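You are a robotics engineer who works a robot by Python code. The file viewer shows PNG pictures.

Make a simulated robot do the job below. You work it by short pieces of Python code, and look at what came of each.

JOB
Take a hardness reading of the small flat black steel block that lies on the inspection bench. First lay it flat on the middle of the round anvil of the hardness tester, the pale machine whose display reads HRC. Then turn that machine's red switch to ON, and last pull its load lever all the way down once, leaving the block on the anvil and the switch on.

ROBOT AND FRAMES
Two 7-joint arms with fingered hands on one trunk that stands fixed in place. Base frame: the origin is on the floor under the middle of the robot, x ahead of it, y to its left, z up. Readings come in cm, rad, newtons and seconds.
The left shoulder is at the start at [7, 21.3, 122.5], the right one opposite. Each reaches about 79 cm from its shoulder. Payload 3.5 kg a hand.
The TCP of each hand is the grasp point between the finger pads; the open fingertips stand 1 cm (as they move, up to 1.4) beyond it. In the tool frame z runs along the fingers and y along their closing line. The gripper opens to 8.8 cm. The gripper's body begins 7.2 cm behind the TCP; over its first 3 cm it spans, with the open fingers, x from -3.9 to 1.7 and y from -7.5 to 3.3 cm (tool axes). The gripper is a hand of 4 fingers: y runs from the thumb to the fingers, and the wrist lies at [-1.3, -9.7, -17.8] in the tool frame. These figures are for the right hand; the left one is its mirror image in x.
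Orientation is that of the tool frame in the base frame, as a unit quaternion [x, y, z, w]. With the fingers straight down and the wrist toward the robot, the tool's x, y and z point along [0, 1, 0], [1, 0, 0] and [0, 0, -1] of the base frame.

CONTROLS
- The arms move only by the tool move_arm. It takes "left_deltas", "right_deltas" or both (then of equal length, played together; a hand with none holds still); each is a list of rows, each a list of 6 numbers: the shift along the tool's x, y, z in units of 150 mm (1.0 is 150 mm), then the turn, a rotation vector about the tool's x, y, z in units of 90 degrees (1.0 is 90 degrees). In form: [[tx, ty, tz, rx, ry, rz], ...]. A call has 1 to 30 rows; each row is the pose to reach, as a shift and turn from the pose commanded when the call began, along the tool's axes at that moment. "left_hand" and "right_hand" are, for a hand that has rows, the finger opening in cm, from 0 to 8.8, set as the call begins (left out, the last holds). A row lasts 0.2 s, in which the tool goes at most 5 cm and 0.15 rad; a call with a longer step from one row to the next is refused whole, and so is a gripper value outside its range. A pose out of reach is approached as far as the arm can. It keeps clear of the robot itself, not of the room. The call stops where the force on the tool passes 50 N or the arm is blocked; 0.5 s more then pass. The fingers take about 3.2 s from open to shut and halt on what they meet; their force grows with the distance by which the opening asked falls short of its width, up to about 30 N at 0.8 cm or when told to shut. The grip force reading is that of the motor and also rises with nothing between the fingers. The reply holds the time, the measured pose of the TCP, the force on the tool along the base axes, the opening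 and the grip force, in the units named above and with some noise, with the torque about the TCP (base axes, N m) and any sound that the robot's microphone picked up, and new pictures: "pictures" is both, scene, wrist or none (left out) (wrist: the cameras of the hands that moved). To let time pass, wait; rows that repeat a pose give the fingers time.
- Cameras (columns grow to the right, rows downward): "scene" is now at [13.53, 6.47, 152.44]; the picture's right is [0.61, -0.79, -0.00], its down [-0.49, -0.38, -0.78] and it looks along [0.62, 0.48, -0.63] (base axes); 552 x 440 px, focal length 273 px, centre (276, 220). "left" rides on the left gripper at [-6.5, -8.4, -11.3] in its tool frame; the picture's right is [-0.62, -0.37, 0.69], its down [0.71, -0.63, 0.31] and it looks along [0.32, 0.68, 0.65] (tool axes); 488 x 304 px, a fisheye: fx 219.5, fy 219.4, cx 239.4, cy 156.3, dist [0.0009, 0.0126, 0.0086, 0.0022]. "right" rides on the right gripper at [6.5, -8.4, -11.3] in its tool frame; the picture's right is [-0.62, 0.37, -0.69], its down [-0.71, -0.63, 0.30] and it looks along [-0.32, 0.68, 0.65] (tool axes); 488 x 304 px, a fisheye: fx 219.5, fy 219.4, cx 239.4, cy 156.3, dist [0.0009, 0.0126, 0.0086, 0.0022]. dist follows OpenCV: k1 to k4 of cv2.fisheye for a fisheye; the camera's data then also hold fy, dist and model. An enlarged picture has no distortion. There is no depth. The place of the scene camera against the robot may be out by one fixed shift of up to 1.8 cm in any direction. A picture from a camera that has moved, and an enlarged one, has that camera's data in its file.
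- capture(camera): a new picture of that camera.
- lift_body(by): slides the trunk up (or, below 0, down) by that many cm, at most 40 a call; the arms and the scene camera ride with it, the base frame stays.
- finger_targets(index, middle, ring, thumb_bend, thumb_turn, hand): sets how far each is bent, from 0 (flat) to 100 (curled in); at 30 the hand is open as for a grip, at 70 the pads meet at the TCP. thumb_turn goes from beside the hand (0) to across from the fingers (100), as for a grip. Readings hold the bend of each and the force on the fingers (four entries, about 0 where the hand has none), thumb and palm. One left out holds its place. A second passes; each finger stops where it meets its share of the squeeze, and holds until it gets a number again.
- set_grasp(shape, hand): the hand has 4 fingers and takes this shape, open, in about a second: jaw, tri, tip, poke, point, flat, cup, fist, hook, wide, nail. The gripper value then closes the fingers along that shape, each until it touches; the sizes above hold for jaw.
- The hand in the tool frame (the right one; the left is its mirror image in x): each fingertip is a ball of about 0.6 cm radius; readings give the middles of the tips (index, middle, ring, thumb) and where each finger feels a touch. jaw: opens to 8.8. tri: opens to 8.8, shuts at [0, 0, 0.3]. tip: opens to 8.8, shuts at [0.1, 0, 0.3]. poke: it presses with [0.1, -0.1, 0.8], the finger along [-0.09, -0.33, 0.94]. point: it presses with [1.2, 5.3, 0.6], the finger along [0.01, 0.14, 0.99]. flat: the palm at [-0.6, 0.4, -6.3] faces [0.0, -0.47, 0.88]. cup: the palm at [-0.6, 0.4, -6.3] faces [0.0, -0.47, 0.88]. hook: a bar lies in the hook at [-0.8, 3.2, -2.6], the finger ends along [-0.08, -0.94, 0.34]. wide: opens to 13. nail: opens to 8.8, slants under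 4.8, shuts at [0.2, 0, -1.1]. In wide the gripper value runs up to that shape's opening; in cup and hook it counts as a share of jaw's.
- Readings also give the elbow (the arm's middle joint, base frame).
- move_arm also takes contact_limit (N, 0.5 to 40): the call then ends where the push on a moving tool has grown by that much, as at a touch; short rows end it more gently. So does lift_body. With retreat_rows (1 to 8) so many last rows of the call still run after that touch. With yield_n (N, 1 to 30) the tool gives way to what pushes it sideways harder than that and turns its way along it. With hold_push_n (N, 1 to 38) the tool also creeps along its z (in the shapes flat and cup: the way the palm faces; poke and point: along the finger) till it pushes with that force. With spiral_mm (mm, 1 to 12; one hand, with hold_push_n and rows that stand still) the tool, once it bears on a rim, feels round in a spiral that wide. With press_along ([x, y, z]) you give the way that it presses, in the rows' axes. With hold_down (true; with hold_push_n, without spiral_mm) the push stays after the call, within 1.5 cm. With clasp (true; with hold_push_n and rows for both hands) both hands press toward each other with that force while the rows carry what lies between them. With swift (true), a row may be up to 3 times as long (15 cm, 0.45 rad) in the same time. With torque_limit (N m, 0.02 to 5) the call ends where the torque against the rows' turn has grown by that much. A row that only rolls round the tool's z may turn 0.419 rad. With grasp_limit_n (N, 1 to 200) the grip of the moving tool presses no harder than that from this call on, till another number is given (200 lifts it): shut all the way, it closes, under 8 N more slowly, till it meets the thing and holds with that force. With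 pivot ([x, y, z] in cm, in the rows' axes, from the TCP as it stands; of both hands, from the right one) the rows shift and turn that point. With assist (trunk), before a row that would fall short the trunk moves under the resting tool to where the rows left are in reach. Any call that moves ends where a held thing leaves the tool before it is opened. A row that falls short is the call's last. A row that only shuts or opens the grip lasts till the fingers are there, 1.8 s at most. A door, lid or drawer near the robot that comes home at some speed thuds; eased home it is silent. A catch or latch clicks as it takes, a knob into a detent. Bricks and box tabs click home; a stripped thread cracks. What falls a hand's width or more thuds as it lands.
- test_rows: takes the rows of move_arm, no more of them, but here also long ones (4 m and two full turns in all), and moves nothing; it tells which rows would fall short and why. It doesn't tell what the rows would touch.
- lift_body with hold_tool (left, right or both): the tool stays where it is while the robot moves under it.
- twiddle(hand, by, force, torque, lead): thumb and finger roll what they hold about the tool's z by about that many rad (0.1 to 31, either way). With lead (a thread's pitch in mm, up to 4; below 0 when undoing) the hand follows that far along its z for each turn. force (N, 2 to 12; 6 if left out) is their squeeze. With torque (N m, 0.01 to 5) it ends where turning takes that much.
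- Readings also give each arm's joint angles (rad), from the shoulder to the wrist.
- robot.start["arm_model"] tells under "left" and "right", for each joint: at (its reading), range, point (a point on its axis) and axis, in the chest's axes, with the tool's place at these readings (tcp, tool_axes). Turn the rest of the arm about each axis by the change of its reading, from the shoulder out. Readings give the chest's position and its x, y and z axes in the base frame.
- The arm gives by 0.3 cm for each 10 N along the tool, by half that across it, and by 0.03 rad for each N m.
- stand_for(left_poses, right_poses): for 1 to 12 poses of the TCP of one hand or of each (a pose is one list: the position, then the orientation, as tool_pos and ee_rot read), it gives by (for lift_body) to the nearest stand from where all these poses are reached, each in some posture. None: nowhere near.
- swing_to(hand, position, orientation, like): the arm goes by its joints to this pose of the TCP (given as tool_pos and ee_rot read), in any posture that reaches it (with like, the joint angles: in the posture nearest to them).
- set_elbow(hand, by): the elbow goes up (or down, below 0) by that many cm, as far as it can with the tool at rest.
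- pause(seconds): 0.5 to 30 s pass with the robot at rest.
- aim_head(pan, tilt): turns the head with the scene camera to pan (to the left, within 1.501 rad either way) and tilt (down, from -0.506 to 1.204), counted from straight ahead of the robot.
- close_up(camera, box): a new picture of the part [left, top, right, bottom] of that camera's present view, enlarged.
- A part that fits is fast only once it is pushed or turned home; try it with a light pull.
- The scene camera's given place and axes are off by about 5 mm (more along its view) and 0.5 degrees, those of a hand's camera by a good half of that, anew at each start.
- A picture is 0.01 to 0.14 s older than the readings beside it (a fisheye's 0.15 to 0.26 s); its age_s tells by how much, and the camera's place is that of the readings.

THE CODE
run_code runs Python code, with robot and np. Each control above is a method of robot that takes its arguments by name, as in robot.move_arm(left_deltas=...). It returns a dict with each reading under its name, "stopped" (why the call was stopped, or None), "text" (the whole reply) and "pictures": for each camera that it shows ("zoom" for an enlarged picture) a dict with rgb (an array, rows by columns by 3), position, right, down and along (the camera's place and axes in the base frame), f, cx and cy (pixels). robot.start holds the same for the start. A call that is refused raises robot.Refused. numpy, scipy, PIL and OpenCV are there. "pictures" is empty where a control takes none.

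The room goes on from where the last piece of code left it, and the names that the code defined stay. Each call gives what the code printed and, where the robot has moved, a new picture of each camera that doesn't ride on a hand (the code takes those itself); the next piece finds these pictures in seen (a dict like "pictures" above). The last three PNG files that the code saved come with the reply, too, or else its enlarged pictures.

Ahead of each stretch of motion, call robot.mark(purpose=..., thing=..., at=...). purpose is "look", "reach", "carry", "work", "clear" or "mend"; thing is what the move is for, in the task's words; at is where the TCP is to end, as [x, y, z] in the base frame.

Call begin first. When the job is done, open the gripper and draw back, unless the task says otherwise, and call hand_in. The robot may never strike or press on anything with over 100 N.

Request:
begin()

```text
The code runs in /workdir/runs/start0.
clock: 0.0
left_tool_pos: [60.14, 21.36, 128.62]
left_ee_rot: [0.707, 0.707, -0.001, -0.001]
left_ft_force: [0.3, 0.2, -0.3]
left_wrist_torque: [-0.01, 0.04, 0.03]
left_width: 8.75
left_gripper_force: 0.1
left_shape: jaw
left_bend: [30.0, 30.0, 30.0, 30.0, 97.0]
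left_finger forces: [0.0, 0.0, 0.0, 0.0, 0.0, 0.1]
left_fingertips: [[-0.53, 4.86, 0.26], [0.91, 4.99, 0.33], [2.32, 4.97, 0.0], [-0.04, -4.97, 0.16]]
left_joint angles: [2.693, 0.232, 0.424, 1.307, 0.637, -0.681, -0.435]
left_elbow: [22.16, 27.15, 147.41]
right_tool_pos: [42.78, 5.44, 148.42]
right_ee_rot: [0.707, 0.707, -0.001, 0.0]
right_ft_force: [-1.1, 1.1, 0.6]
right_wrist_torque: [0.01, -0.01, -0.01]
right_width: 8.76
right_gripper_force: 0.1
right_shape: jaw
right_bend: [30.0, 30.0, 30.0, 30.0, 97.0]
right_finger forces: [0.0, 0.1, 0.1, 0.1, 0.1, 0.0]
right_fingertips: [[0.55, 4.95, 0.12], [-0.9, 4.94, 0.3], [-2.3, 4.96, -0.03], [-0.02, -5.01, 0.09]]
right_joint angles: [2.969, -0.332, 0.29, 0.709, -0.426, -1.562, 0.864]
right_elbow: [14.52, -11.02, 149.43]
trunk travel left (down, up): [-78.8, 5.2]
chest position: [0.32, 0.11, 122.45]
chest axes: [[1.0, 0.0, -0.0027], [0.0, 1.0, -0.001], [0.0027, 0.001, 1.0]]
head pan, tilt: [0.661, 0.674]
at 0 s; pictures: scene
```

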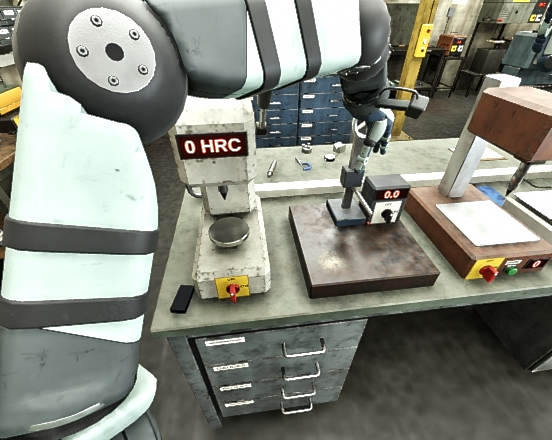

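```python
import numpy as np, cv2
from PIL import Image
s=robot.start
print(s.keys())
print(s['arm_model'])
p=s['pictures']['scene']
print({k:v for k,v in p.items() if k!='rgb'})
z=robot.close_up(camera='scene',box=[140,80,320,330])
print(z['text'])
z1=z['pictures']['zoom']
print({k:v for k,v in z1.items() if k!='rgb'}, z1['rgb'].shape)
Image.fromarray(z1['rgb']).save('z1.png')
for c in ['left','right']:
    r=robot.capture(camera=c)
    Image.fromarray(r['pictures'][c]['rgb']).save(c+'.png')
```

```text
dict_keys(['stopped', 'text', 'clock', 'left_tool_pos', 'left_ee_rot', 'left_ft_force', 'left_wrist_torque', 'left_width', 'left_gripper_force', 'left_shape', 'left_bend', 'left_finger forces', 'left_fingertips', 'left_joint angles', 'left_elbow', 'right_tool_pos', 'right_ee_rot', 'right_ft_force', 'right_wrist_torque', 'right_width', 'right_gripper_force', 'right_shape', 'right_bend', 'right_finger forces', 'right_fingertips', 'right_joint angles', 'right_elbow', 'trunk travel left (down, up)', 'chest position', 'chest axes', 'head pan, tilt', 'pictures', 'arm_model'])
{'left': {'at': [2.69287, 0.23248, 0.42412, 1.30795, 0.63652, -0.67998, -0.43389], 'range': [[-1.15192, 2.96706], [-0.40143, 2.56563], [-2.56563, 2.56563], [0.03491, 2.51327], [-1.46608, 1.46608], [-2.00713, 2.00713], [-3.00197, 3.00197]], 'point': [[6.67, 14.41, 0.05], [6.67, 21.16, 0.06], [10.39, 23.19, 7.83], [21.56, 26.77, 25.08], [42.97, 20.48, 26.22], [49.65, 22.39, 24.25], [52.98, 22.4, 19.87]], 'axis': [[0.0, -1.0, -0.001], [-0.9021, -0.0005, 0.4315], [-0.4198, -0.2294, -0.8781], [0.2806, 0.8873, -0.366], [0.1811, 0.3255, 0.928], [0.3346, -0.9077, 0.2531], [-0.6053, -0.0011, 0.796]], 'slides': [False, False, False, False, False, False, False], 'tcp': [59.42, 21.15, 6.51], 'tool_axes': [[0.0001, 1.0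, 0.0015], [1.0, -0.0001, 0.0043], [0.0043, 0.0015, -1.0]]}, 'right': {'at': [2.96846, -0.33109, 0.29042, 0.70825, -0.42656, -1.56277, 0.86341], 'range': [[-1.15192, 2.96706], [-0.40143, 2.56563], [-2.56563, 2.56563], [0.03491, 2.51327], [-1.46608, 1.46608], [-2.00713, 2.00713], [-3.00197, 3.00197]], 'point': [[6.67, -14.67, 0.02], [6.67, -21.42, 0.01], [8.09, -18.55, 8.27], [14.09, -11.07, 26.79], [28.44, -1.7, 41.13], [32.21, 3.8, 43.94], [35.54, 3.8, 39.56]], 'axis': [[0.0, -1.0, -0.001], [0.9855, 0.0002, -0.1696], [0.1604, 0.3241, 0.9323], [-0.335, 0.9064, -0.2574], [0.6008, -0.005, -0.7994], [0.6053, -0.6504, 0.459], [0.605, 0.0011, -0.7962]], 'slides': [False, False, False, False, False, False, False], 'tcp': [41.97, 5.08, 26.19], 'tool_axes': [[-0.0002, 1.0, 0.0013], [1.0, 0.0002, 0.004], [0.004, 0.0013, -1.0]]}}
{'position': array([ 13.53,   6.47, 152.44]), 'right': array([ 0.6141, -0.7893, -0.0008]), 'down': array([-0.4943, -0.3838, -0.78  ]), 'along': array([ 0.6153,  0.4794, -0.6258]), 'f': 272.6, 'cx': 276.0, 'cy': 220.0, 'age_s': 0.018}
1.76 times; it has an f, cx and cy of its own
{'position': array([ 13.53,   6.47, 152.44]), 'right': array([ 0.6141, -0.7893, -0.0008]), 'down': array([-0.4943, -0.3838, -0.78  ]), 'along': array([ 0.6153,  0.4794, -0.6258]), 'f': 479.7, 'cx': 357.0, 'cy': 246.4, 'age_s': 0.018} (440, 552, 3)
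at 0 s; pictures: z1.png, left.png, right.png
```

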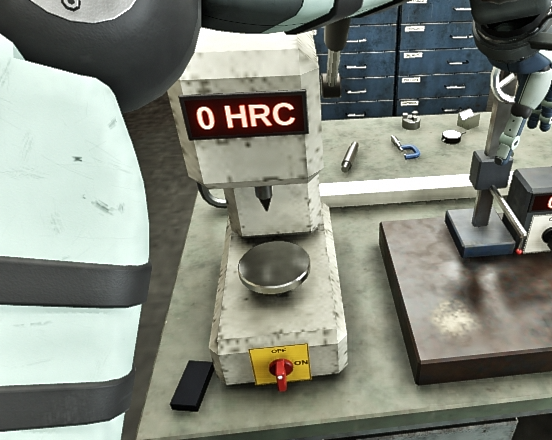

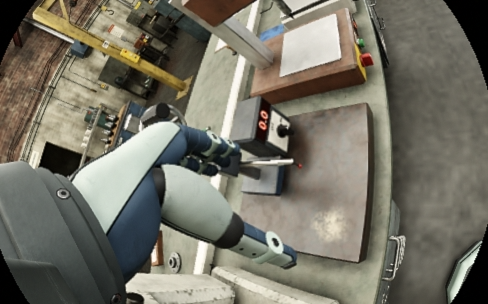

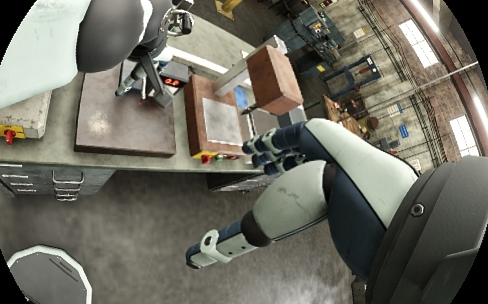

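```python
def cu(cam,box,name):
    z=robot.close_up(camera=cam,box=box)['pictures']['zoom']
    Image.fromarray(z['rgb']).save(name+'.png')
    print(name,{k:v for k,v in z.items() if k!='rgb'}, z['rgb'].shape)
    return z
zA=cu('scene',[160,245,260,325],'zA')
zB=cu('scene',[180,170,290,258],'zB')
zC=cu('scene',[210,70,320,158],'zC')
```

```text
zA {'position': array([ 13.53,   6.47, 152.44]), 'right': array([ 0.6141, -0.7893, -0.0008]), 'down': array([-0.4943, -0.3838, -0.78  ]), 'along': array([ 0.6153,  0.4794, -0.6258]), 'f': 1499.1, 'cx': 639.0, 'cy': -137.5, 'age_s': 0.018} (440, 552, 3)
zB {'position': array([ 13.53,   6.47, 152.44]), 'right': array([ 0.6141, -0.7893, -0.0008]), 'down': array([-0.4943, -0.3838, -0.78  ]), 'along': array([ 0.6153,  0.4794, -0.6258]), 'f': 1362.8, 'cx': 481.0, 'cy': 250.0, 'age_s': 0.018} (440, 552, 3)
zC {'position': array([ 13.53,   6.47, 152.44]), 'right': array([ 0.6141, -0.7893, -0.0008]), 'down': array([-0.4943, -0.3838, -0.78  ]), 'along': array([ 0.6153,  0.4794, -0.6258]), 'f': 1362.8, 'cx': 331.0, 'cy': 750.0, 'age_s': 0.018} (440, 552, 3)
at 0 s; pictures: zA.png, zB.png, zC.png
```

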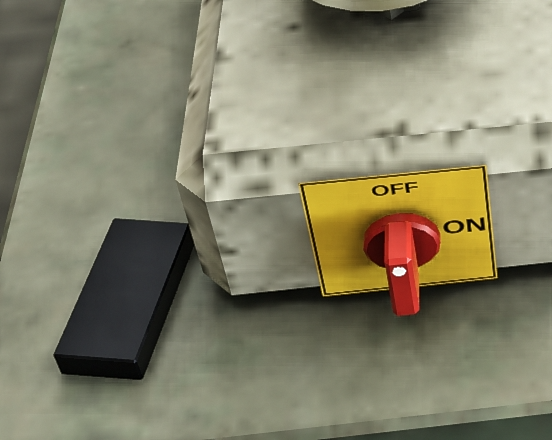

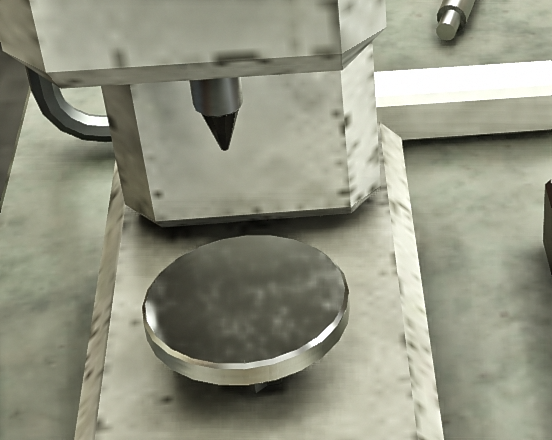

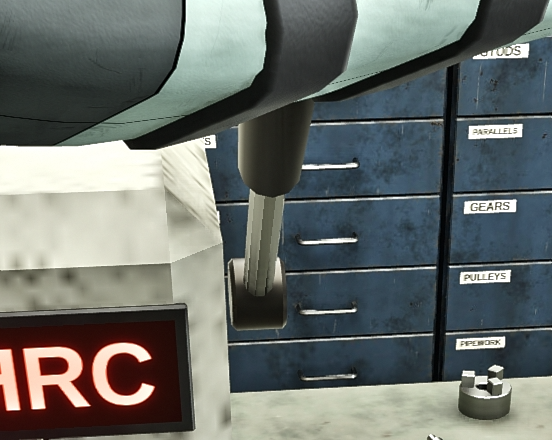

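```python
zR=cu('right',[0,70,120,190],'zR')
zR2=cu('right',[60,60,200,180],'zR2')
zL=cu('left',[230,90,420,300],'zL')
```

```text
zR {'position': array([ 34.34,  11.83, 159.6 ]), 'right': array([ 0.3689, -0.6182,  0.6941]), 'down': array([-0.63  , -0.7154, -0.3022]), 'along': array([ 0.6833, -0.3259, -0.6534]), 'f': 375.1, 'cx': 715.5, 'cy': 325.5, 'age_s': 0.166} (488, 488, 3)
zR2 {'position': array([ 34.34,  11.83, 159.6 ]), 'right': array([ 0.3689, -0.6182,  0.6941]), 'down': array([-0.63  , -0.7154, -0.3022]), 'along': array([ 0.6833, -0.3259, -0.6534]), 'f': 508.7, 'cx': 580.4, 'cy': 364.2, 'age_s': 0.166} (488, 488, 3)
zL {'position': array([ 51.88,  14.81, 139.74]), 'right': array([-0.3704, -0.6201, -0.6917]), 'down': array([-0.6285,  0.7155, -0.3049]), 'along': array([ 0.684 ,  0.3218, -0.6547]), 'f': 341.9, 'cx': 33.0, 'cy': 138.4, 'age_s': 0.198} (488, 488, 3)
at 0 s; pictures: zR.png, zR2.png, zL.png
```

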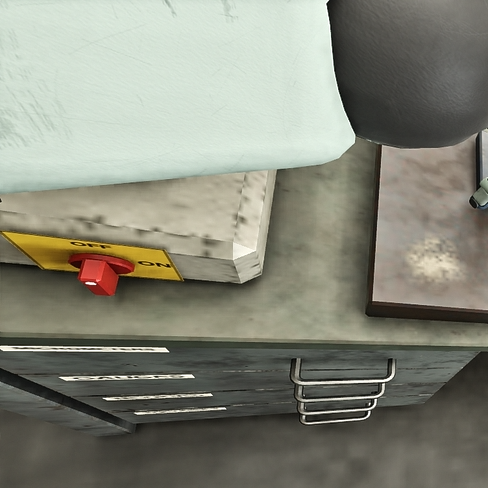

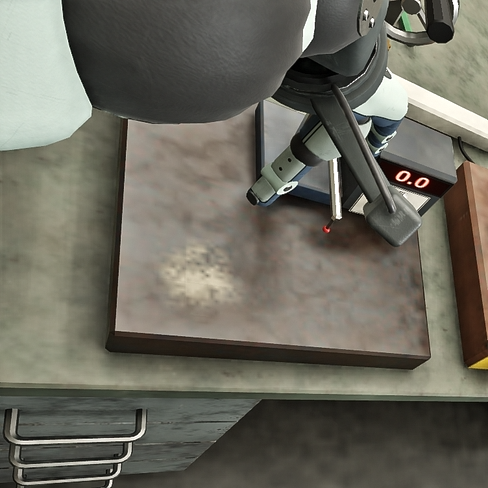

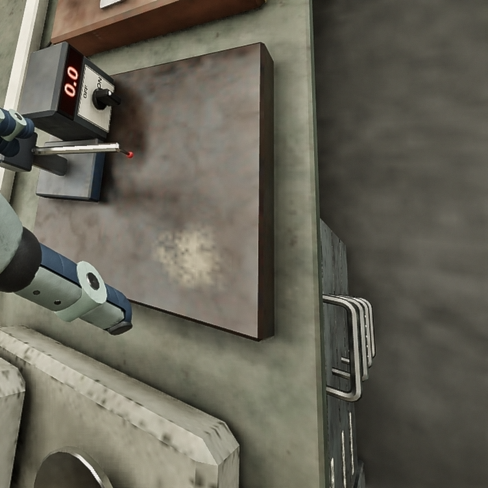

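```python
def ray(c,u,v):
    d=np.array(c['right'])*(u-c['cx'])/c['f']+np.array(c['down'])*(v-c['cy'])/c['f']+np.array(c['along'])
    return np.array(c['position'],float), d/np.linalg.norm(d)
def tri(*obs):
    A=np.zeros((3,3));b=np.zeros(3);R=[]
    for c,u,v in obs:
        o,d=ray(c,u,v);M=np.eye(3)-np.outer(d,d);A+=M;b+=M@o;R.append((o,M))
    x=np.linalg.solve(A,b)
    return x.round(2),[round(float(np.linalg.norm(M@(x-o))),2) for o,M in R]
def onz(c,u,v,z):
    o,d=ray(c,u,v);return (o+d*(z-o[2])/d[2]).round(2)
def proj(c,P):
    q=np.array(P,float)-np.array(c['position'])
    w=q@np.array(c['along'])
    return np.array([c['cx']+c['f']*(q@np.array(c['right']))/w,c['cy']+c['f']*(q@np.array(c['down']))/w])
print(tri((zR2,115,331),(zL,257,338)))
print(tri((zR2,430,357),(zL,261,42)))
print(tri((zR2,326,229),(zL,130,155)))
print(tri((zR2,107,349),(zL,274,335)))
print('dot',tri((zA,399,271),(zR,91,283)))
print('plate TR',tri((zA,485,166),(zR,165,250)))
print('plate BR',tri((zA,497,278),(zR,184,280)))
print('plate BL',tri((zA,323,297),(zR,41,268)))
zD=cu('scene',[280,190,450,326],'zD')
zL2=cu('left',[170,230,380,304],'zL2')
zE=cu('scene',[160,80,290,200],'zE')
```

```text
(array([54.56, 26.82, 93.3 ]), [0.02, 0.02])
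(array([79.79,  1.47, 92.97]), [0.02, 0.02])
(array([ 74.15,  22.17, 104.6 ]), [0.03, 0.03])
(array([54.33, 26.73, 87.64]), [0.2, 0.2])
dot (array([39.34, 40.12, 95.92]), [0.14, 0.14])
plate TR (array([44.41, 39.27, 98.95]), [0.14, 0.14])
plate BR (array([44.6 , 39.51, 90.2 ]), [0.06, 0.06])
plate BL (array([38.67, 45.55, 89.98]), [0.11, 0.11])
zD {'position': array([ 13.53,   6.47, 152.44]), 'right': array([ 0.6141, -0.7893, -0.0008]), 'down': array([-0.4943, -0.3838, -0.78  ]), 'along': array([ 0.6153,  0.4794, -0.6258]), 'f': 881.8, 'cx': -11.9, 'cy': 97.1, 'age_s': 0.018} (440, 552, 3)
zL2 {'position': array([ 51.88,  14.81, 139.74]), 'right': array([-0.3704, -0.6201, -0.6917]), 'down': array([-0.6285,  0.7155, -0.3049]), 'along': array([ 0.684 ,  0.3218, -0.6547]), 'f': 380.3, 'cx': 147.3, 'cy': -2.1, 'age_s': 0.198} (488, 488, 3)
zE {'position': array([ 13.53,   6.47, 152.44]), 'right': array([ 0.6141, -0.7893, -0.0008]), 'down': array([-0.4943, -0.3838, -0.78  ]), 'along': array([ 0.6153,  0.4794, -0.6258]), 'f': 999.4, 'cx': 463.0, 'cy': 513.3, 'age_s': 0.018} (440, 552, 3)
at 0 s; pictures: zD.png, zL2.png, zE.png
```

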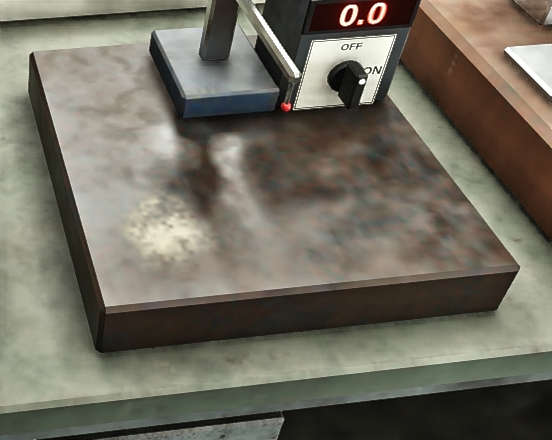

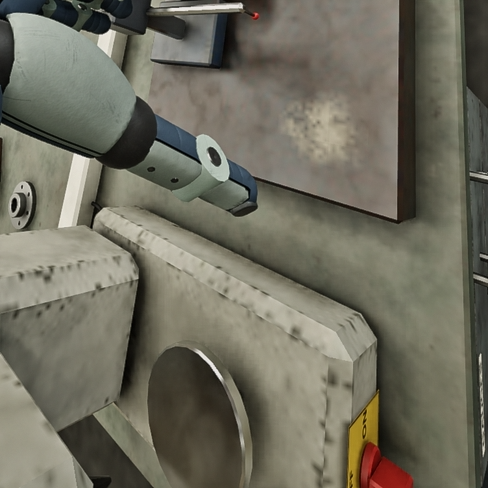

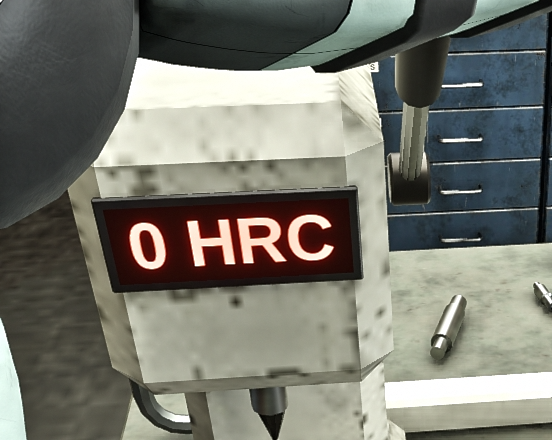

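```python
pts=[((54.56,26.82,93.3),(zD,105,307)),((79.79,1.47,92.97),(zD,519,266)),((74.15,22.17,104.6),(zD,286,106))]
for P,(c,u,v) in pts:
    o,d=ray(c,u,v); e=(np.array(P)-o); e=e-d*(e@d); print(proj(c,P).round(1),(u,v),e.round(2))
print('plate TR',tri((zL2,379,391),(zR,165,250)),tri((zL2,379,391),(zA,485,166)))
zL3=cu('left',[250,250,380,304],'zL3')
zL4=cu('left',[100,220,260,304],'zL4')
zF=cu('scene',[155,275,215,323],'zF')
```

```text
[100.5 318. ] (105, 307) [-0.76 -0.1  -0.57]
[509.4 278.5] (519, 266) [-0.85  0.23 -1.  ]
[281.5 112.7] (286, 106) [-0.43  0.11 -0.52]
plate TR (array([45.36, 40.53, 91.46]), [1.81, 1.81]) (array([45.49, 38.35, 96.65]), [2.15, 2.15])
zL3 {'position': array([ 51.88,  14.81, 139.74]), 'right': array([-0.3704, -0.6201, -0.6917]), 'down': array([-0.6285,  0.7155, -0.3049]), 'along': array([ 0.684 ,  0.3218, -0.6547]), 'f': 578.1, 'cx': -29.8, 'cy': -159.7, 'age_s': 0.198} (488, 488, 3)
zL4 {'position': array([ 51.88,  14.81, 139.74]), 'right': array([-0.3704, -0.6201, -0.6917]), 'down': array([-0.6285,  0.7155, -0.3049]), 'along': array([ 0.684 ,  0.3218, -0.6547]), 'f': 489.8, 'cx': 433.4, 'cy': -59.2, 'age_s': 0.198} (488, 488, 3)
zF {'position': array([ 13.53,   6.47, 152.44]), 'right': array([ 0.6141, -0.7893, -0.0008]), 'down': array([-0.4943, -0.3838, -0.78  ]), 'along': array([ 0.6153,  0.4794, -0.6258]), 'f': 2498.5, 'cx': 1110.2, 'cy': -504.2, 'age_s': 0.018} (440, 552, 3)
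at 0 s; pictures: zL3.png, zL4.png, zF.png
```

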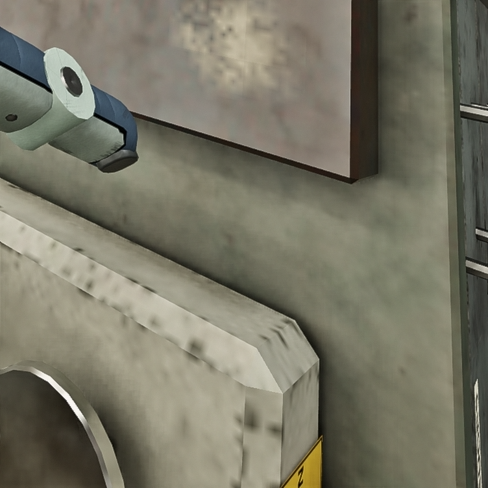

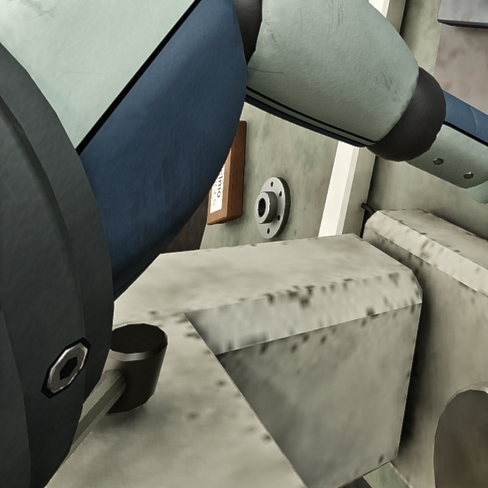

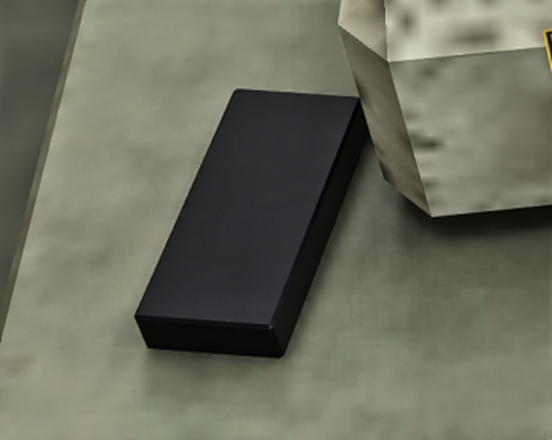

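```python
OFF=np.array([-0.65,0.1,-0.65])
def S(c):
    d=dict(c); d['position']=np.array(c['position'])+OFF; return d
r2=np.sqrt(0.5)
def B(p): p=np.array(p,float); return np.array([(p[0]-p[1])*r2,(p[0]+p[1])*r2,p[2]]).round(2)
def W(q): return np.array([(q[0]+q[1])*r2,(q[1]-q[0])*r2,q[2]])
def T(name,*obs):
    x,e=tri(*obs); print(name,x,'B',B(x),e); return x
T('BR',(zL2,379,391),(zR,184,280))
T('BR',(zL2,379,391),(zR,184,280),(S(zA),497,278))
T('TR',(zL2,351,427),(zR,165,250),(S(zA),485,166))
T('BL',(S(zA),323,297),(zR,41,268))
T('TL',(S(zA),300,184),(zR,1,232))
T('dot',(S(zA),399,271),(zR,91,283))
T('hub outer',(S(zC),284,293),(zL4,137,339))
for z in [88,89.5]:
    print(z,[B(onz(S(zF),u,v,z)) for u,v in [(235,90),(360,97),(272,327),(135,317),(148,348),(283,358)]])
for z in [102,104,106]:
    print(z,[B(onz(S(zB),u,v,z)) for u,v in [(145,312),(346,287),(240,363),(255,235)]])
    print(z,[B(onz(zL2,u,v,z)) for u,v in [(183,347),(148,400),(242,450)]])
for P in [(54.56,26.82,93.3),(79.79,1.47,92.97)]: print(B(P))
print(B([7,21.3,122.5]),B([7,-21.3,122.5]),B(s['left_tool_pos']),B(s['right_tool_pos']))
```

```text
BR [44.85 40.06 88.49] B [ 3.39 60.04 88.49] [0.07, 0.07]
BR [44.81 40.39 87.92] B [ 3.13 60.25 87.92] [0.12, 0.15, 0.16]
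TR [44.81 40.33 96.41] B [ 3.17 60.2  96.41] [0.26, 0.09, 0.31]
BL [38.83 46.85 87.35] B [-5.67 60.58 87.35] [0.15, 0.15]
TL [38.8  46.41 96.42] B [-5.38 60.25 96.42] [0.32, 0.32]
dot [39.52 41.25 93.47] B [-1.22 57.11 93.47] [0.18, 0.18]
hub outer [ 62.15  47.71 127.73] B [ 10.21  77.68 127.73] [0.43, 0.43]
88 [array([-16.78,  66.43,  88.  ]), array([-12.85,  65.67,  88.  ]), array([-14.48,  57.66,  88.  ]), array([-18.46,  58.48,  88.  ]), array([-17.91,  57.4 ,  88.  ]), array([-14.04,  56.59,  88.  ])]
89.5 [array([-16.28,  65.2 ,  89.5 ]), array([-12.44,  64.45,  89.5 ]), array([-14.04,  56.62,  89.5 ]), array([-17.92,  57.43,  89.5 ]), array([-17.39,  56.38,  89.5 ]), array([-13.6 ,  55.59,  89.5 ])]
102 [array([ -7.  ,  72.22, 102.  ]), array([  4.13,  72.97, 102.  ]), array([ -1.73,  67.45, 102.  ]), array([ -0.99,  78.42, 102.  ])]
102 [array([  3.57,  73.66, 102.  ]), array([ -2.66,  77.05, 102.  ]), array([ -0.11,  66.51, 102.  ])]
104 [array([ -6.53,  69.88, 104.  ]), array([  4.14,  70.6 , 104.  ]), array([ -1.48,  65.29, 104.  ]), array([ -0.77,  75.82, 104.  ])]
104 [array([  4.77,  72.25, 104.  ]), array([ -1.12,  75.47, 104.  ]), array([  1.28,  65.49, 104.  ])]
106 [array([ -6.08,  67.53, 106.  ]), array([  4.16,  68.22, 106.  ]), array([ -1.24,  63.14, 106.  ]), array([ -0.56,  73.22, 106.  ])]
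106 [array([  5.97,  70.85, 106.  ]), array([  0.4 ,  73.89, 106.  ]), array([  2.67,  64.46, 106.  ])]
[19.62 57.54 93.3 ]
[55.38 57.46 92.97]
[-10.11  20.01 122.5 ] [ 20.01 -10.11 122.5 ] [ 27.42  57.63 128.62] [ 26.4   34.1  148.42]
at 0 s; pictures: none, as the robot has not moved
```

```python
def grid(ims,name,cols=2):
    h=max(i.shape[0] for i in ims); w=max(i.shape[1] for i in ims)
    rows=(len(ims)+cols-1)//cols
    G=np.zeros((h*rows,w*cols,3),np.uint8)
    for k,i in enumerate(ims):
        G[(k//cols)*h:(k//cols)*h+i.shape[0],(k%cols)*w:(k%cols)*w+i.shape[1]]=i
    Image.fromarray(G).save(name+'.png')
k1=cu('right',[0,110,50,150],'k1')
k2=cu('scene',[205,265,280,310],'k2')
k3=cu('left',[300,280,365,304],'k3')
```

```text
k1 {'position': array([ 34.34,  11.83, 159.6 ]), 'right': array([ 0.3689, -0.6182,  0.6941]), 'down': array([-0.63  , -0.7154, -0.3022]), 'along': array([ 0.6833, -0.3259, -0.6534]), 'f': 736.3, 'cx': 1331.5, 'cy': 386.8, 'age_s': 0.166} (488, 488, 3)
k2 {'position': array([ 13.53,   6.47, 152.44]), 'right': array([ 0.6141, -0.7893, -0.0008]), 'down': array([-0.4943, -0.3838, -0.78  ]), 'along': array([ 0.6153,  0.4794, -0.6258]), 'f': 2006.1, 'cx': 522.6, 'cy': -276.8, 'age_s': 0.018} (440, 552, 3)
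k3 {'position': array([ 51.88,  14.81, 139.74]), 'right': array([-0.3704, -0.6201, -0.6917]), 'down': array([-0.6285,  0.7155, -0.3049]), 'along': array([ 0.684 ,  0.3218, -0.6547]), 'f': 1074.9, 'cx': -341.6, 'cy': -593.0, 'age_s': 0.198} (488, 488, 3)
at 0 s; pictures: k1.png, k2.png, k3.png
```

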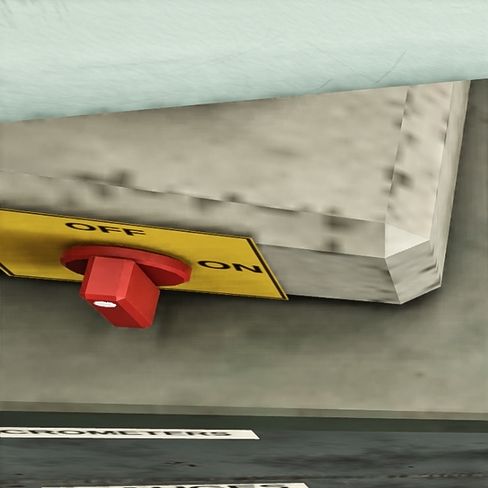

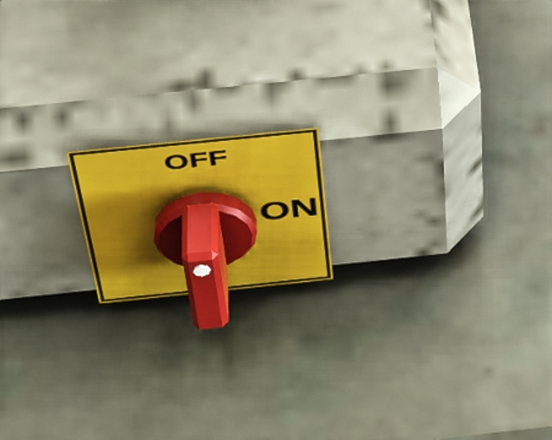

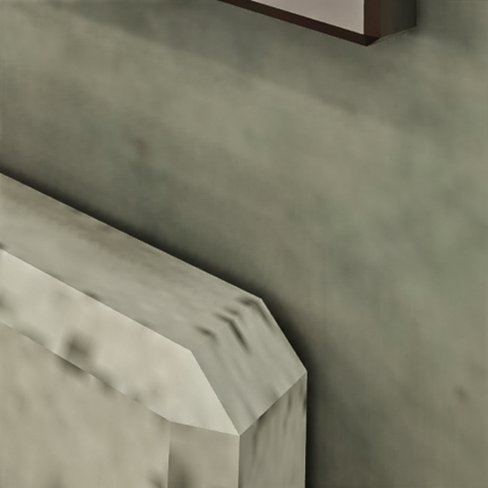

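```python
from scipy.optimize import least_squares
from scipy.spatial.transform import Rotation as Rot
np.set_printoptions(suppress=True,precision=3,linewidth=160)
# camera corrections: shift (camera axes for hands, base axes for scene) + rotation (camera axes)
CAL={'scene':np.zeros(6),'left':np.zeros(6),'right':np.zeros(6)}
def corr(c,name,cal=None):
    v=(cal or CAL)[name]
    M=np.array([c['right'],c['down'],c['along']]).T
    d=dict(c)
    d['position']=np.array(c['position'])+(v[:3] if name=='scene' else M@v[:3])
    M2=M@Rot.from_rotvec(v[3:]).as_matrix()
    d['right'],d['down'],d['along']=M2.T
    return d
for c in [zA,zB,zC,zD,zE,zF,k2]: c['cam']='scene'
for c in [zL,zL2,zL3,zL4,k3]: c['cam']='left'
for c in [zR,zR2,k1]: c['cam']='right'
def C(c): return corr(c,c['cam'])
def cu(cam,box,name):
    z=robot.close_up(camera=cam,box=box)['pictures']['zoom']; z=dict(z); z['cam']=cam
    Image.fromarray(z['rgb']).save(name+'.png'); return z
OBS={
'A':[(k1,385,223),(k2,436,68),(k3,169,420)],
'B':[(k1,385,257),(k2,442,128),(k3,239,434)],
'C':[(k1,430,239),(k2,478,92),(k3,192,351)],
'D':[(k1,399,304),(k2,448,252),(k3,307,372)],
'E':[(k1,441,286),(k2,483,216),(k3,261,298)],
'TR':[(k1,252,237),(k2,318,128),(zL2,351,427)],
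'BR':[(k1,289,300),(k2,333,279),(zL2,379,391)],
'dot':[(k1,105,304),(k2,202,270)],
'BL':[(k2,100,303),(zR,41,268)],
'TL':[(k2,67,153),(zR,1,232)],
'sp1':[(zR2,115,331),(zL,257,338),(zD,105,307)],
'sp2':[(zR2,430,357),(zL,261,42),(zD,519,266)],
'ball':[(zR2,326,229),(zL,130,155),(zD,286,106)],
}
def bundle(OBS,extra=None,verbose=True):
    names=list(OBS)
    X0=np.array([tri(*[(C(c),u,v) for c,u,v in OBS[n]])[0] for n in names])
    def unpack(x):
        return {'scene':x[:6],'left':x[6:12],'right':x[12:18]},dict(zip(names,x[18:].reshape(-1,3)))
    def res(x):
        cal,P=unpack(x); r=[]
        for n in names:
            for c,u,v in OBS[n]:
                o,d=ray(corr(c,c['cam'],cal),u,v); e=P[n]-o; L=np.linalg.norm(e)
                r+=list(np.cross(d,e)/np.hypot(0.04,L*1.0/c['f']))
        r+=list(cal['scene'][:3]/1.0)+list(cal['scene'][3:]/0.007)
        for h in ['left','right']: r+=list(cal[h][:3]/0.25)+list(cal[h][3:]/0.004)
        if extra: r+=extra(P,cal)
        return np.array(r)
    sol=least_squares(res,np.r_[CAL['scene'],CAL['left'],CAL['right'],X0.ravel()])
    cal,P=unpack(sol.x)
    if verbose:
        print('cost',sol.cost,cal)
        for n in names: print(n,B(P[n]),tri(*[(corr(c,c['cam'],cal),u,v) for c,u,v in OBS[n]])[1])
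    return cal,P
def ex(P,cal):
    return [(P['sp1'][2]-P['sp2'][2])/0.05,(P['TL'][2]-P['TR'][2])/0.03,(P['BL'][2]-P['BR'][2])/0.03,(P['B'][2]-P['C'][2])/0.03,(P['D'][2]-P['E'][2])/0.03]+list((P['B']-P['D'])[:2]/0.03)+list((P['TR']-P['BR'])[:2]/0.03)+list((P['TL']-P['BL'])[:2]/0.03)
CAL,PT=bundle(OBS,ex)
def onb(c,u,v,b):
    o,d=ray(c,u,v); n=np.array([r2,r2,0]); return B(o+d*(b-o@n)/(d@n))
def ona(c,u,v,a):
    o,d=ray(c,u,v); n=np.array([r2,-r2,0]); return B(o+d*(a-o@n)/(d@n))
```

```text
cost 5.420071530755597 {'scene': array([-0.109,  0.1  , -1.412, -0.001, -0.001,  0.   ]), 'left': array([-0.08 , -0.04 , -0.026,  0.001, -0.   ,  0.   ]), 'right': array([ 0.003,  0.032, -0.017,  0.001,  0.   , -0.001])}
A [ 7.58 61.9  97.03] [0.03, 0.0, 0.03]
B [ 7.61 60.35 95.59] [0.02, 0.01, 0.02]
C [ 9.09 61.84 95.59] [0.05, 0.04, 0.04]
D [ 7.61 60.34 88.5 ] [0.07, 0.05, 0.03]
E [ 9.13 61.84 88.49] [0.02, 0.0, 0.02]
TR [ 3.3  60.2  96.42] [0.09, 0.03, 0.12]
BR [ 3.3  60.19 87.82] [0.04, 0.05, 0.08]
dot [-0.99 56.88 93.61] [0.01, 0.01]
BL [-5.3  60.19 87.82] [0.04, 0.04]
TL [-5.3  60.19 96.42] [0.13, 0.13]
sp1 [19.66 57.64 93.08] [0.05, 0.06, 0.02]
sp2 [55.39 57.46 93.08] [0.02, 0.02, 0.01]
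ball [ 37.4   69.21 102.89] [0.03, 0.02, 0.02]
at 0 s; pictures: none, as the robot has not moved
```

```python
print('block bottom',[B(onz(C(zF),u,v,87.03)) for u,v in [(148,348),(283,358)]])
for z in [88.4,88.6,88.8]:
    print(z,[B(onz(C(zF),u,v,z)) for u,v in [(235,90),(360,97),(272,327),(135,317)]])
for z in [100,101,101.5,102]:
    print(z,[B(onz(C(zB),u,v,z)) for u,v in [(143,312),(348,287),(240,368),(255,235)]])
    print(z,[B(onz(C(zL2),u,v,z)) for u,v in [(183,347),(148,400),(242,450)]])
print('hub outer');T('hub',(C(zC),284,293),(C(zL4),137,339))
for b in [72.8]:
    print('tip',onb(C(zB),224,150,b), 'shank top',onb(C(zB),191,82,b),onb(C(zB),241,78,b))
print('base left', onb(C(zA),205,201,60.35), onb(C(zA),231,294,60.35))
print('bench front edge',B(onz(C(zD),0,408,87)),B(onz(C(zD),552,351,87)),'left edge',B(onz(C(zA),66,0,87)),B(onz(C(zA),0,262,87)))
print('switch bar',[onb(C(k2),u,v,56.9) for u,v in [(191,258),(212,257),(199,328),(222,327)]])
print('switch disc',[onb(C(k2),u,v,59.6) for u,v in [(154,238),(258,228)]])
h1=cu('scene',[165,90,285,200],'h1')
h2=cu('left',[130,255,260,304],'h2')
h3=cu('left',[80,260,170,304],'h3')
```

```text
block bottom [array([-17.7 ,  57.88,  87.03]), array([-13.8 ,  57.06,  87.03])]
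88.4 [array([-16.11,  65.81,  88.4 ]), array([-12.25,  65.05,  88.4 ]), array([-13.85,  57.19,  88.4 ]), array([-17.76,  58.  ,  88.4 ])]
88.6 [array([-16.04,  65.64,  88.6 ]), array([-12.19,  64.9 ,  88.6 ]), array([-13.79,  57.05,  88.6 ]), array([-17.68,  57.86,  88.6 ])]
88.8 [array([-15.98,  65.48,  88.8 ]), array([-12.13,  64.73,  88.8 ]), array([-13.72,  56.92,  88.8 ]), array([-17.61,  57.72,  88.8 ])]
100 [array([ -7.1 ,  74.02, 100.  ]), array([  4.53,  74.76, 100.  ]), array([ -1.58,  68.72, 100.  ]), array([ -0.84,  80.35, 100.  ])]
100 [array([  2.4 ,  75.19, 100.  ]), array([ -4.16,  78.76, 100.  ]), array([ -1.49,  67.65, 100.  ])]
101 [array([ -6.87,  72.85, 101.  ]), array([  4.53,  73.57, 101.  ]), array([ -1.46,  67.65, 101.  ]), array([ -0.73,  79.05, 101.  ])]
101 [array([  3.  ,  74.49, 101.  ]), array([ -3.4 ,  77.97, 101.  ]), array([ -0.79,  67.13, 101.  ])]
101.5 [array([ -6.75,  72.26, 101.5 ]), array([  4.53,  72.98, 101.5 ]), array([ -1.4 ,  67.12, 101.5 ]), array([ -0.67,  78.4 , 101.5 ])]
101.5 [array([  3.3 ,  74.13, 101.5 ]), array([ -3.02,  77.58, 101.5 ]), array([ -0.45,  66.87, 101.5 ])]
102 [array([ -6.63,  71.67, 102.  ]), array([  4.53,  72.39, 102.  ]), array([ -1.33,  66.58, 102.  ]), array([ -0.62,  77.75, 102.  ])]
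102 [array([  3.59,  73.78, 102.  ]), array([ -2.64,  77.18, 102.  ]), array([ -0.09,  66.62, 102.  ])]
hub outer
hub [ 62.06  47.32 127.58] B [ 10.42  77.34 127.58] [0.07, 0.07]
tip [ -1.18  72.8  111.43] shank top [ -2.29  72.8  115.57] [  0.15  72.8  115.61]
base left [-9.67 60.35 95.65] [-9.7  60.35 88.51]
bench front edge [10.57 53.44 87.  ] [57.98 52.93 87.  ] left edge [-21.94  84.29  87.  ] [-21.97  64.91  87.  ]
switch bar [array([-1.28, 56.9 , 94.3 ]), array([-0.58, 56.9 , 94.23]), array([-1.42, 56.9 , 90.3 ]), array([-0.63, 56.9 , 90.22])]
switch disc [array([-2.83, 59.6 , 92.07]), array([ 0.85, 59.6 , 92.04])]
at 0 s; pictures: h1.png, h2.png, h3.png
```

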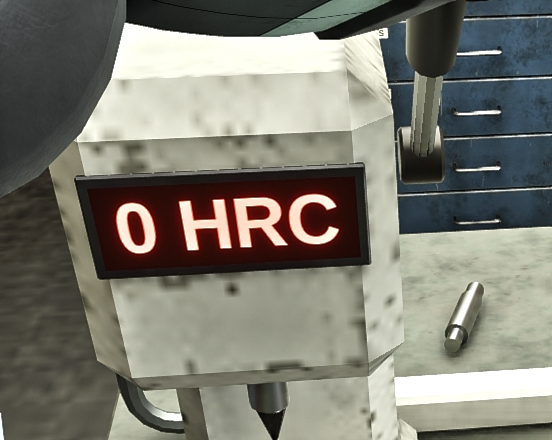

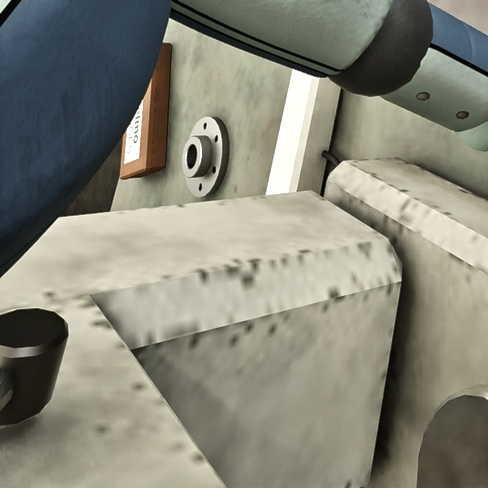

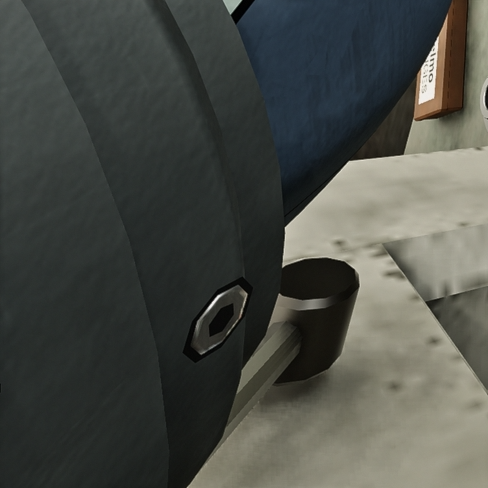

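```python
def plane(c,p,q):
    o,d1=ray(c,*p);_,d2=ray(c,*q);n=np.cross(d1,d2);return o,n/np.linalg.norm(n)
def rayplane(c,u,v,pl):
    o,d=ray(c,u,v);return o+d*((pl[0]-o)@pl[1])/(d@pl[1])
pl=plane(C(h2),(92,295),(226,488))
p=rayplane(C(h1),403,341,pl);print('head right-bottom-front',B(p))
for b in [65,66,67]:
    print(b,[onb(C(h1),u,v,b) for u,v in [(133,378),(368,362),(79,141),(352,129)]])
pl=plane(C(h3),(292,333),(228,420))
print('rod',B(rayplane(C(zC),260,290,pl)),B(rayplane(C(zC),267,190,pl)),B(rayplane(C(zC),276,110,pl)))
# anvil fit
sc=[(143,312),(348,287),(240,368),(255,235),(180,256),(325,252),(175,354),(310,347)]
lf=[(148,400),(153,435),(158,362),(172,475)]
def res(x):
    r=[]
    for u,v in sc: r.append(np.linalg.norm(B(onz(C(zB),u,v,x[2]))[:2]-x[:2])-x[3])
    for u,v in lf: r.append(np.linalg.norm(B(onz(C(zL2),u,v,x[2]))[:2]-x[:2])-x[3])
    return r
so=least_squares(res,[-1,73,101.5,5.6],diff_step=1e-2);print(so.x,so.fun)
t=robot.test_rows(left_deltas=[[0,0,0.1,0,0,0]]);print(t)
```

```text
head right-bottom-front [  7.08  66.69 121.43]
65 [array([ -7.15,  65.  , 121.2 ]), array([  5.1 ,  65.  , 121.25]), array([ -7.09,  65.  , 133.6 ]), array([  5.17,  65.  , 133.6 ])]
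66 [array([ -7.38,  66.  , 120.62]), array([  5.1 ,  66.  , 120.67]), array([ -7.32,  66.  , 133.26]), array([  5.18,  66.  , 133.26])]
67 [array([ -7.62,  67.  , 120.03]), array([  5.11,  67.  , 120.08]), array([ -7.56,  67.  , 132.92]), array([  5.19,  67.  , 132.91])]
rod [  9.24  76.63 128.11] [  8.95  66.85 135.45] [  8.88  61.27 139.58]
[ -0.909  71.659 102.352   5.441] [ 0.215  0.006  0.022  0.199  0.301  0.135  0.035 -0.042  0.    -0.076 -0.344 -0.449]
{'stopped': None, 'text': 'every row is in reach\nleft fingertips at the last pose, as now bent (base frame): [[64.9, 20.8, 127.0], [65.0, 22.2, 126.9], [65.0, 23.6, 127.2], [55.0, 21.3, 127.1]]', 'every row is in reach': '', 'left fingertips at the last pose, as now bent (base frame)': [[64.9, 20.8, 127.0], [65.0, 22.2, 126.9], [65.0, 23.6, 127.2], [55.0, 21.3, 127.1]], 'pictures': {}}
at 0 s; pictures: scene
```

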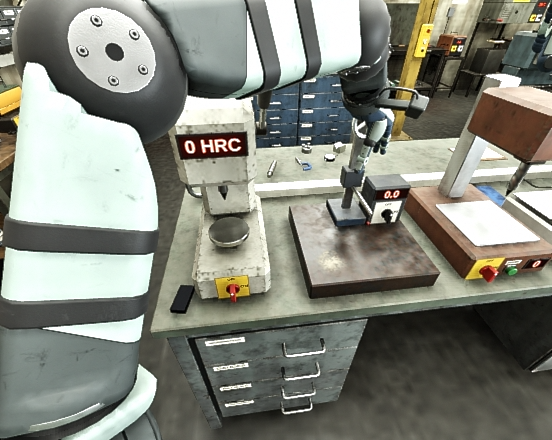

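```python
m1=cu('scene',[320,50,450,175],'m1')
m2=cu('right',[105,0,200,115],'m2')
m3=cu('left',[130,100,320,290],'m3')
```

```text
at 0 s; pictures: m1.png, m2.png, m3.png
```

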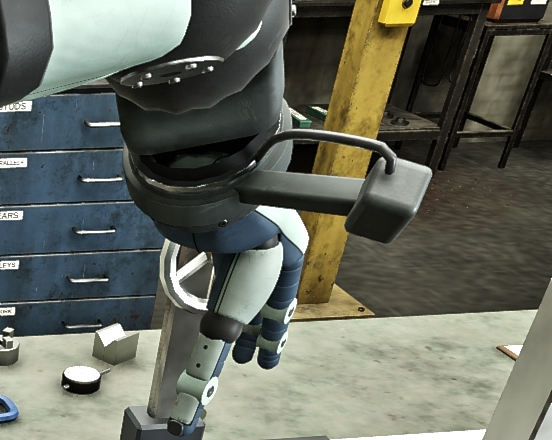

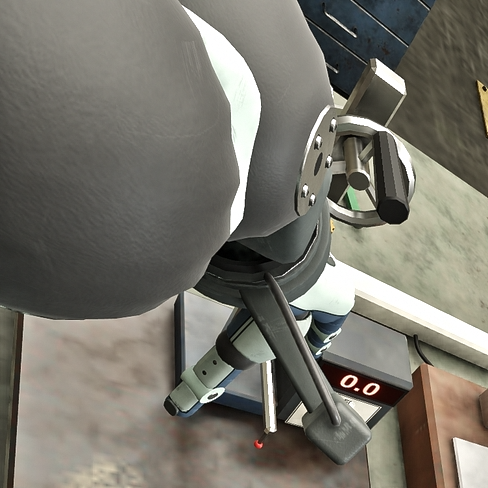

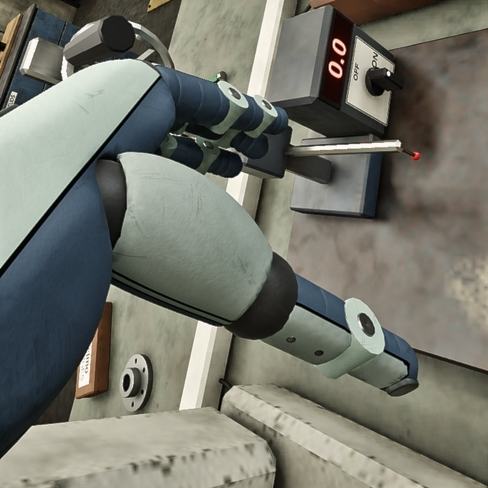

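```python
AM=s['arm_model']
RW=np.array([[r2,r2,0],[-r2,r2,0],[0,0,1]])  # bench->base
st=dict(s)
def fk(q,hand='left',dz=0):
    m=AM[hand];R=np.eye(3);t=np.zeros(3);P=[];A=[]
    for i in range(7):
        p=np.array(m['point'][i]);a=np.array(m['axis'][i]);a=a/np.linalg.norm(a)
        P.append(R@p+t);A.append(R@a)
        Ri=Rot.from_rotvec(a*(q[i]-m['at'][i])).as_matrix()
        t=t+R@(p-Ri@p);R=R@Ri
    Cx=np.array(st['chest axes']).T;c=np.array(st['chest position'])+[0,0,dz]
    tcp=Cx@(R@np.array(m['tcp'])+t)+c
    Rt=Cx@R@np.array(m['tool_axes']).T
    return tcp,Rt,np.array(P)@Cx.T+c,np.array(A)@Cx.T
print(fk(s['left_joint angles'])[:3])
def ik(q,p,R,hand='left',dz=0,it=40,center=0.0):
    q=np.array(q,float);rg=np.array(AM[hand]['range'])
    for k in range(it):
        t,Rt,P,A=fk(q,hand,dz)
        e=np.r_[(p-t)/30,Rot.from_matrix(R@Rt.T).as_rotvec()]
        J=np.vstack([np.cross(A,t-P).T/30,A.T])
        Ji=J.T@np.linalg.inv(J@J.T+1e-4*np.eye(6))
        x=(q-rg.mean(1))/(np.diff(rg)[:,0]/2)
        dq=Ji@e-(np.eye(7)-Ji@J)@(center*x**5)*(k<5)
        q=np.clip(q+dq*min(1,0.3/max(1e-9,abs(dq).max())),rg[:,0]+.02,rg[:,1]-.02)
        if k>5 and np.linalg.norm(e)<1e-4:break
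    return q,np.linalg.norm(e)
def ori(psi,th,roll=0):
    psi,th=np.radians([psi,th]);h=np.array([np.sin(psi),np.cos(psi),0])
    z=np.cos(th)*h-np.sin(th)*np.array([0,0,1]);y=np.array([-np.cos(psi),np.sin(psi),0])
    return RW@np.array([np.cross(y,z),y,z]).T@Rot.from_euler('z',roll,degrees=True).as_matrix()
def cur(hand='left'): return np.array(st[hand+'_tool_pos']),Rot.from_quat(st[hand+'_ee_rot']).as_matrix()
def seg(p0,R0,p1,R1,n):
    rv=Rot.from_matrix(R1@R0.T).as_rotvec()
    return [(p0+(p1-p0)*k/n,Rot.from_rotvec(rv*k/n).as_matrix()@R0) for k in range(1,n+1)]
def rows(path,base):
    p0,R0=base
    return [list(map(float,np.r_[R0.T@(p-p0)/15,Rot.from_matrix(R0.T@R).as_rotvec()/(np.pi/2)])) for p,R in path]
def follow(q,path,hand='left',dz=0,center=0.05):
    out=[]
    for p,R in path:
        q,e=ik(q,p,R,hand,dz,center=center);out.append((q,e))
    return out
key=[cur(),(W([10,46,120]),ori(80,80)),(W([-14,54,100]),ori(15,60)),(W([-15.1,60.4,88.3]),ori(11.6,60)),(W([-14,58,105]),ori(30,60)),(W([-1.8,71.4,103.4]),ori(55,60))]
q=s['left_joint angles'];allp=[]
for k0,k1_ in zip(key[:-1],key[1:]):
    pa=seg(*k0,*k1_,10);o=follow(q,pa);q=o[-1][0];P=fk(q)[2]
    print(q,round(max(e for _,e in o),4),'elbow',B(P[3]),'wrist',B(P[5]))
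print(robot.test_rows(left_deltas=rows(key[1:],cur()))['text'])
```

```text
(array([ 59.753,  21.27 , 128.805]), array([[ 0.001,  1.   ,  0.001],
       [ 1.   , -0.001,  0.001],
       [ 0.001,  0.001, -1.   ]]), array([[  6.99 ,  14.52 , 122.468],
       [  6.99 ,  21.27 , 122.471],
       [ 10.731,  23.304, 130.23 ],
       [ 21.946,  26.891, 147.449],
       [ 43.359,  20.608, 148.557],
       [ 50.034,  22.521, 146.573],
       [ 53.352,  22.528, 142.183]]))
[ 2.947  0.557  0.819  2.327  1.391 -0.344  0.786] 0.0002 elbow [-14.91  34.69 147.76] wrist [  7.41  35.7  137.29]
[ 2.519  0.609 -0.106  2.493  1.2    0.433  2.09 ] 0.2806 elbow [-10.64  43.65 140.33] wrist [ -6.95  42.68 114.77]
[ 2.023  0.6   -0.119  2.048  0.889  0.486  1.983] 0.0 elbow [ -5.81  48.22 130.44] wrist [ -7.61  48.66 103.06]
[ 2.823  0.382 -0.56   2.476  0.591  0.488  1.405] 0.0 elbow [-11.28  36.36 147.16] wrist [-10.6   44.5  119.76]
[ 2.498  0.365 -0.499  1.924  0.125  0.299  0.969] 0.0 elbow [ -5.52  41.27 142.59] wrist [ -4.42  57.73 118.16]
left hand would fall short: row 2, 3, 4, 5 (row 2: joint 1, 4 at its end (1 is at the shoulder); short by 26.3 cm and 0.96 rad; another posture of the arm reaches the last pose; with assist the robot looks for a place from which the rows are in reach)
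left fingertips at the last pose, as now bent (base frame): [[50.5, 56.4, 103.5], [49.4, 56.7, 102.7], [48.0, 57.0, 102.3], [48.3, 46.8, 103.3]]
at 0 s; pictures: scene
```

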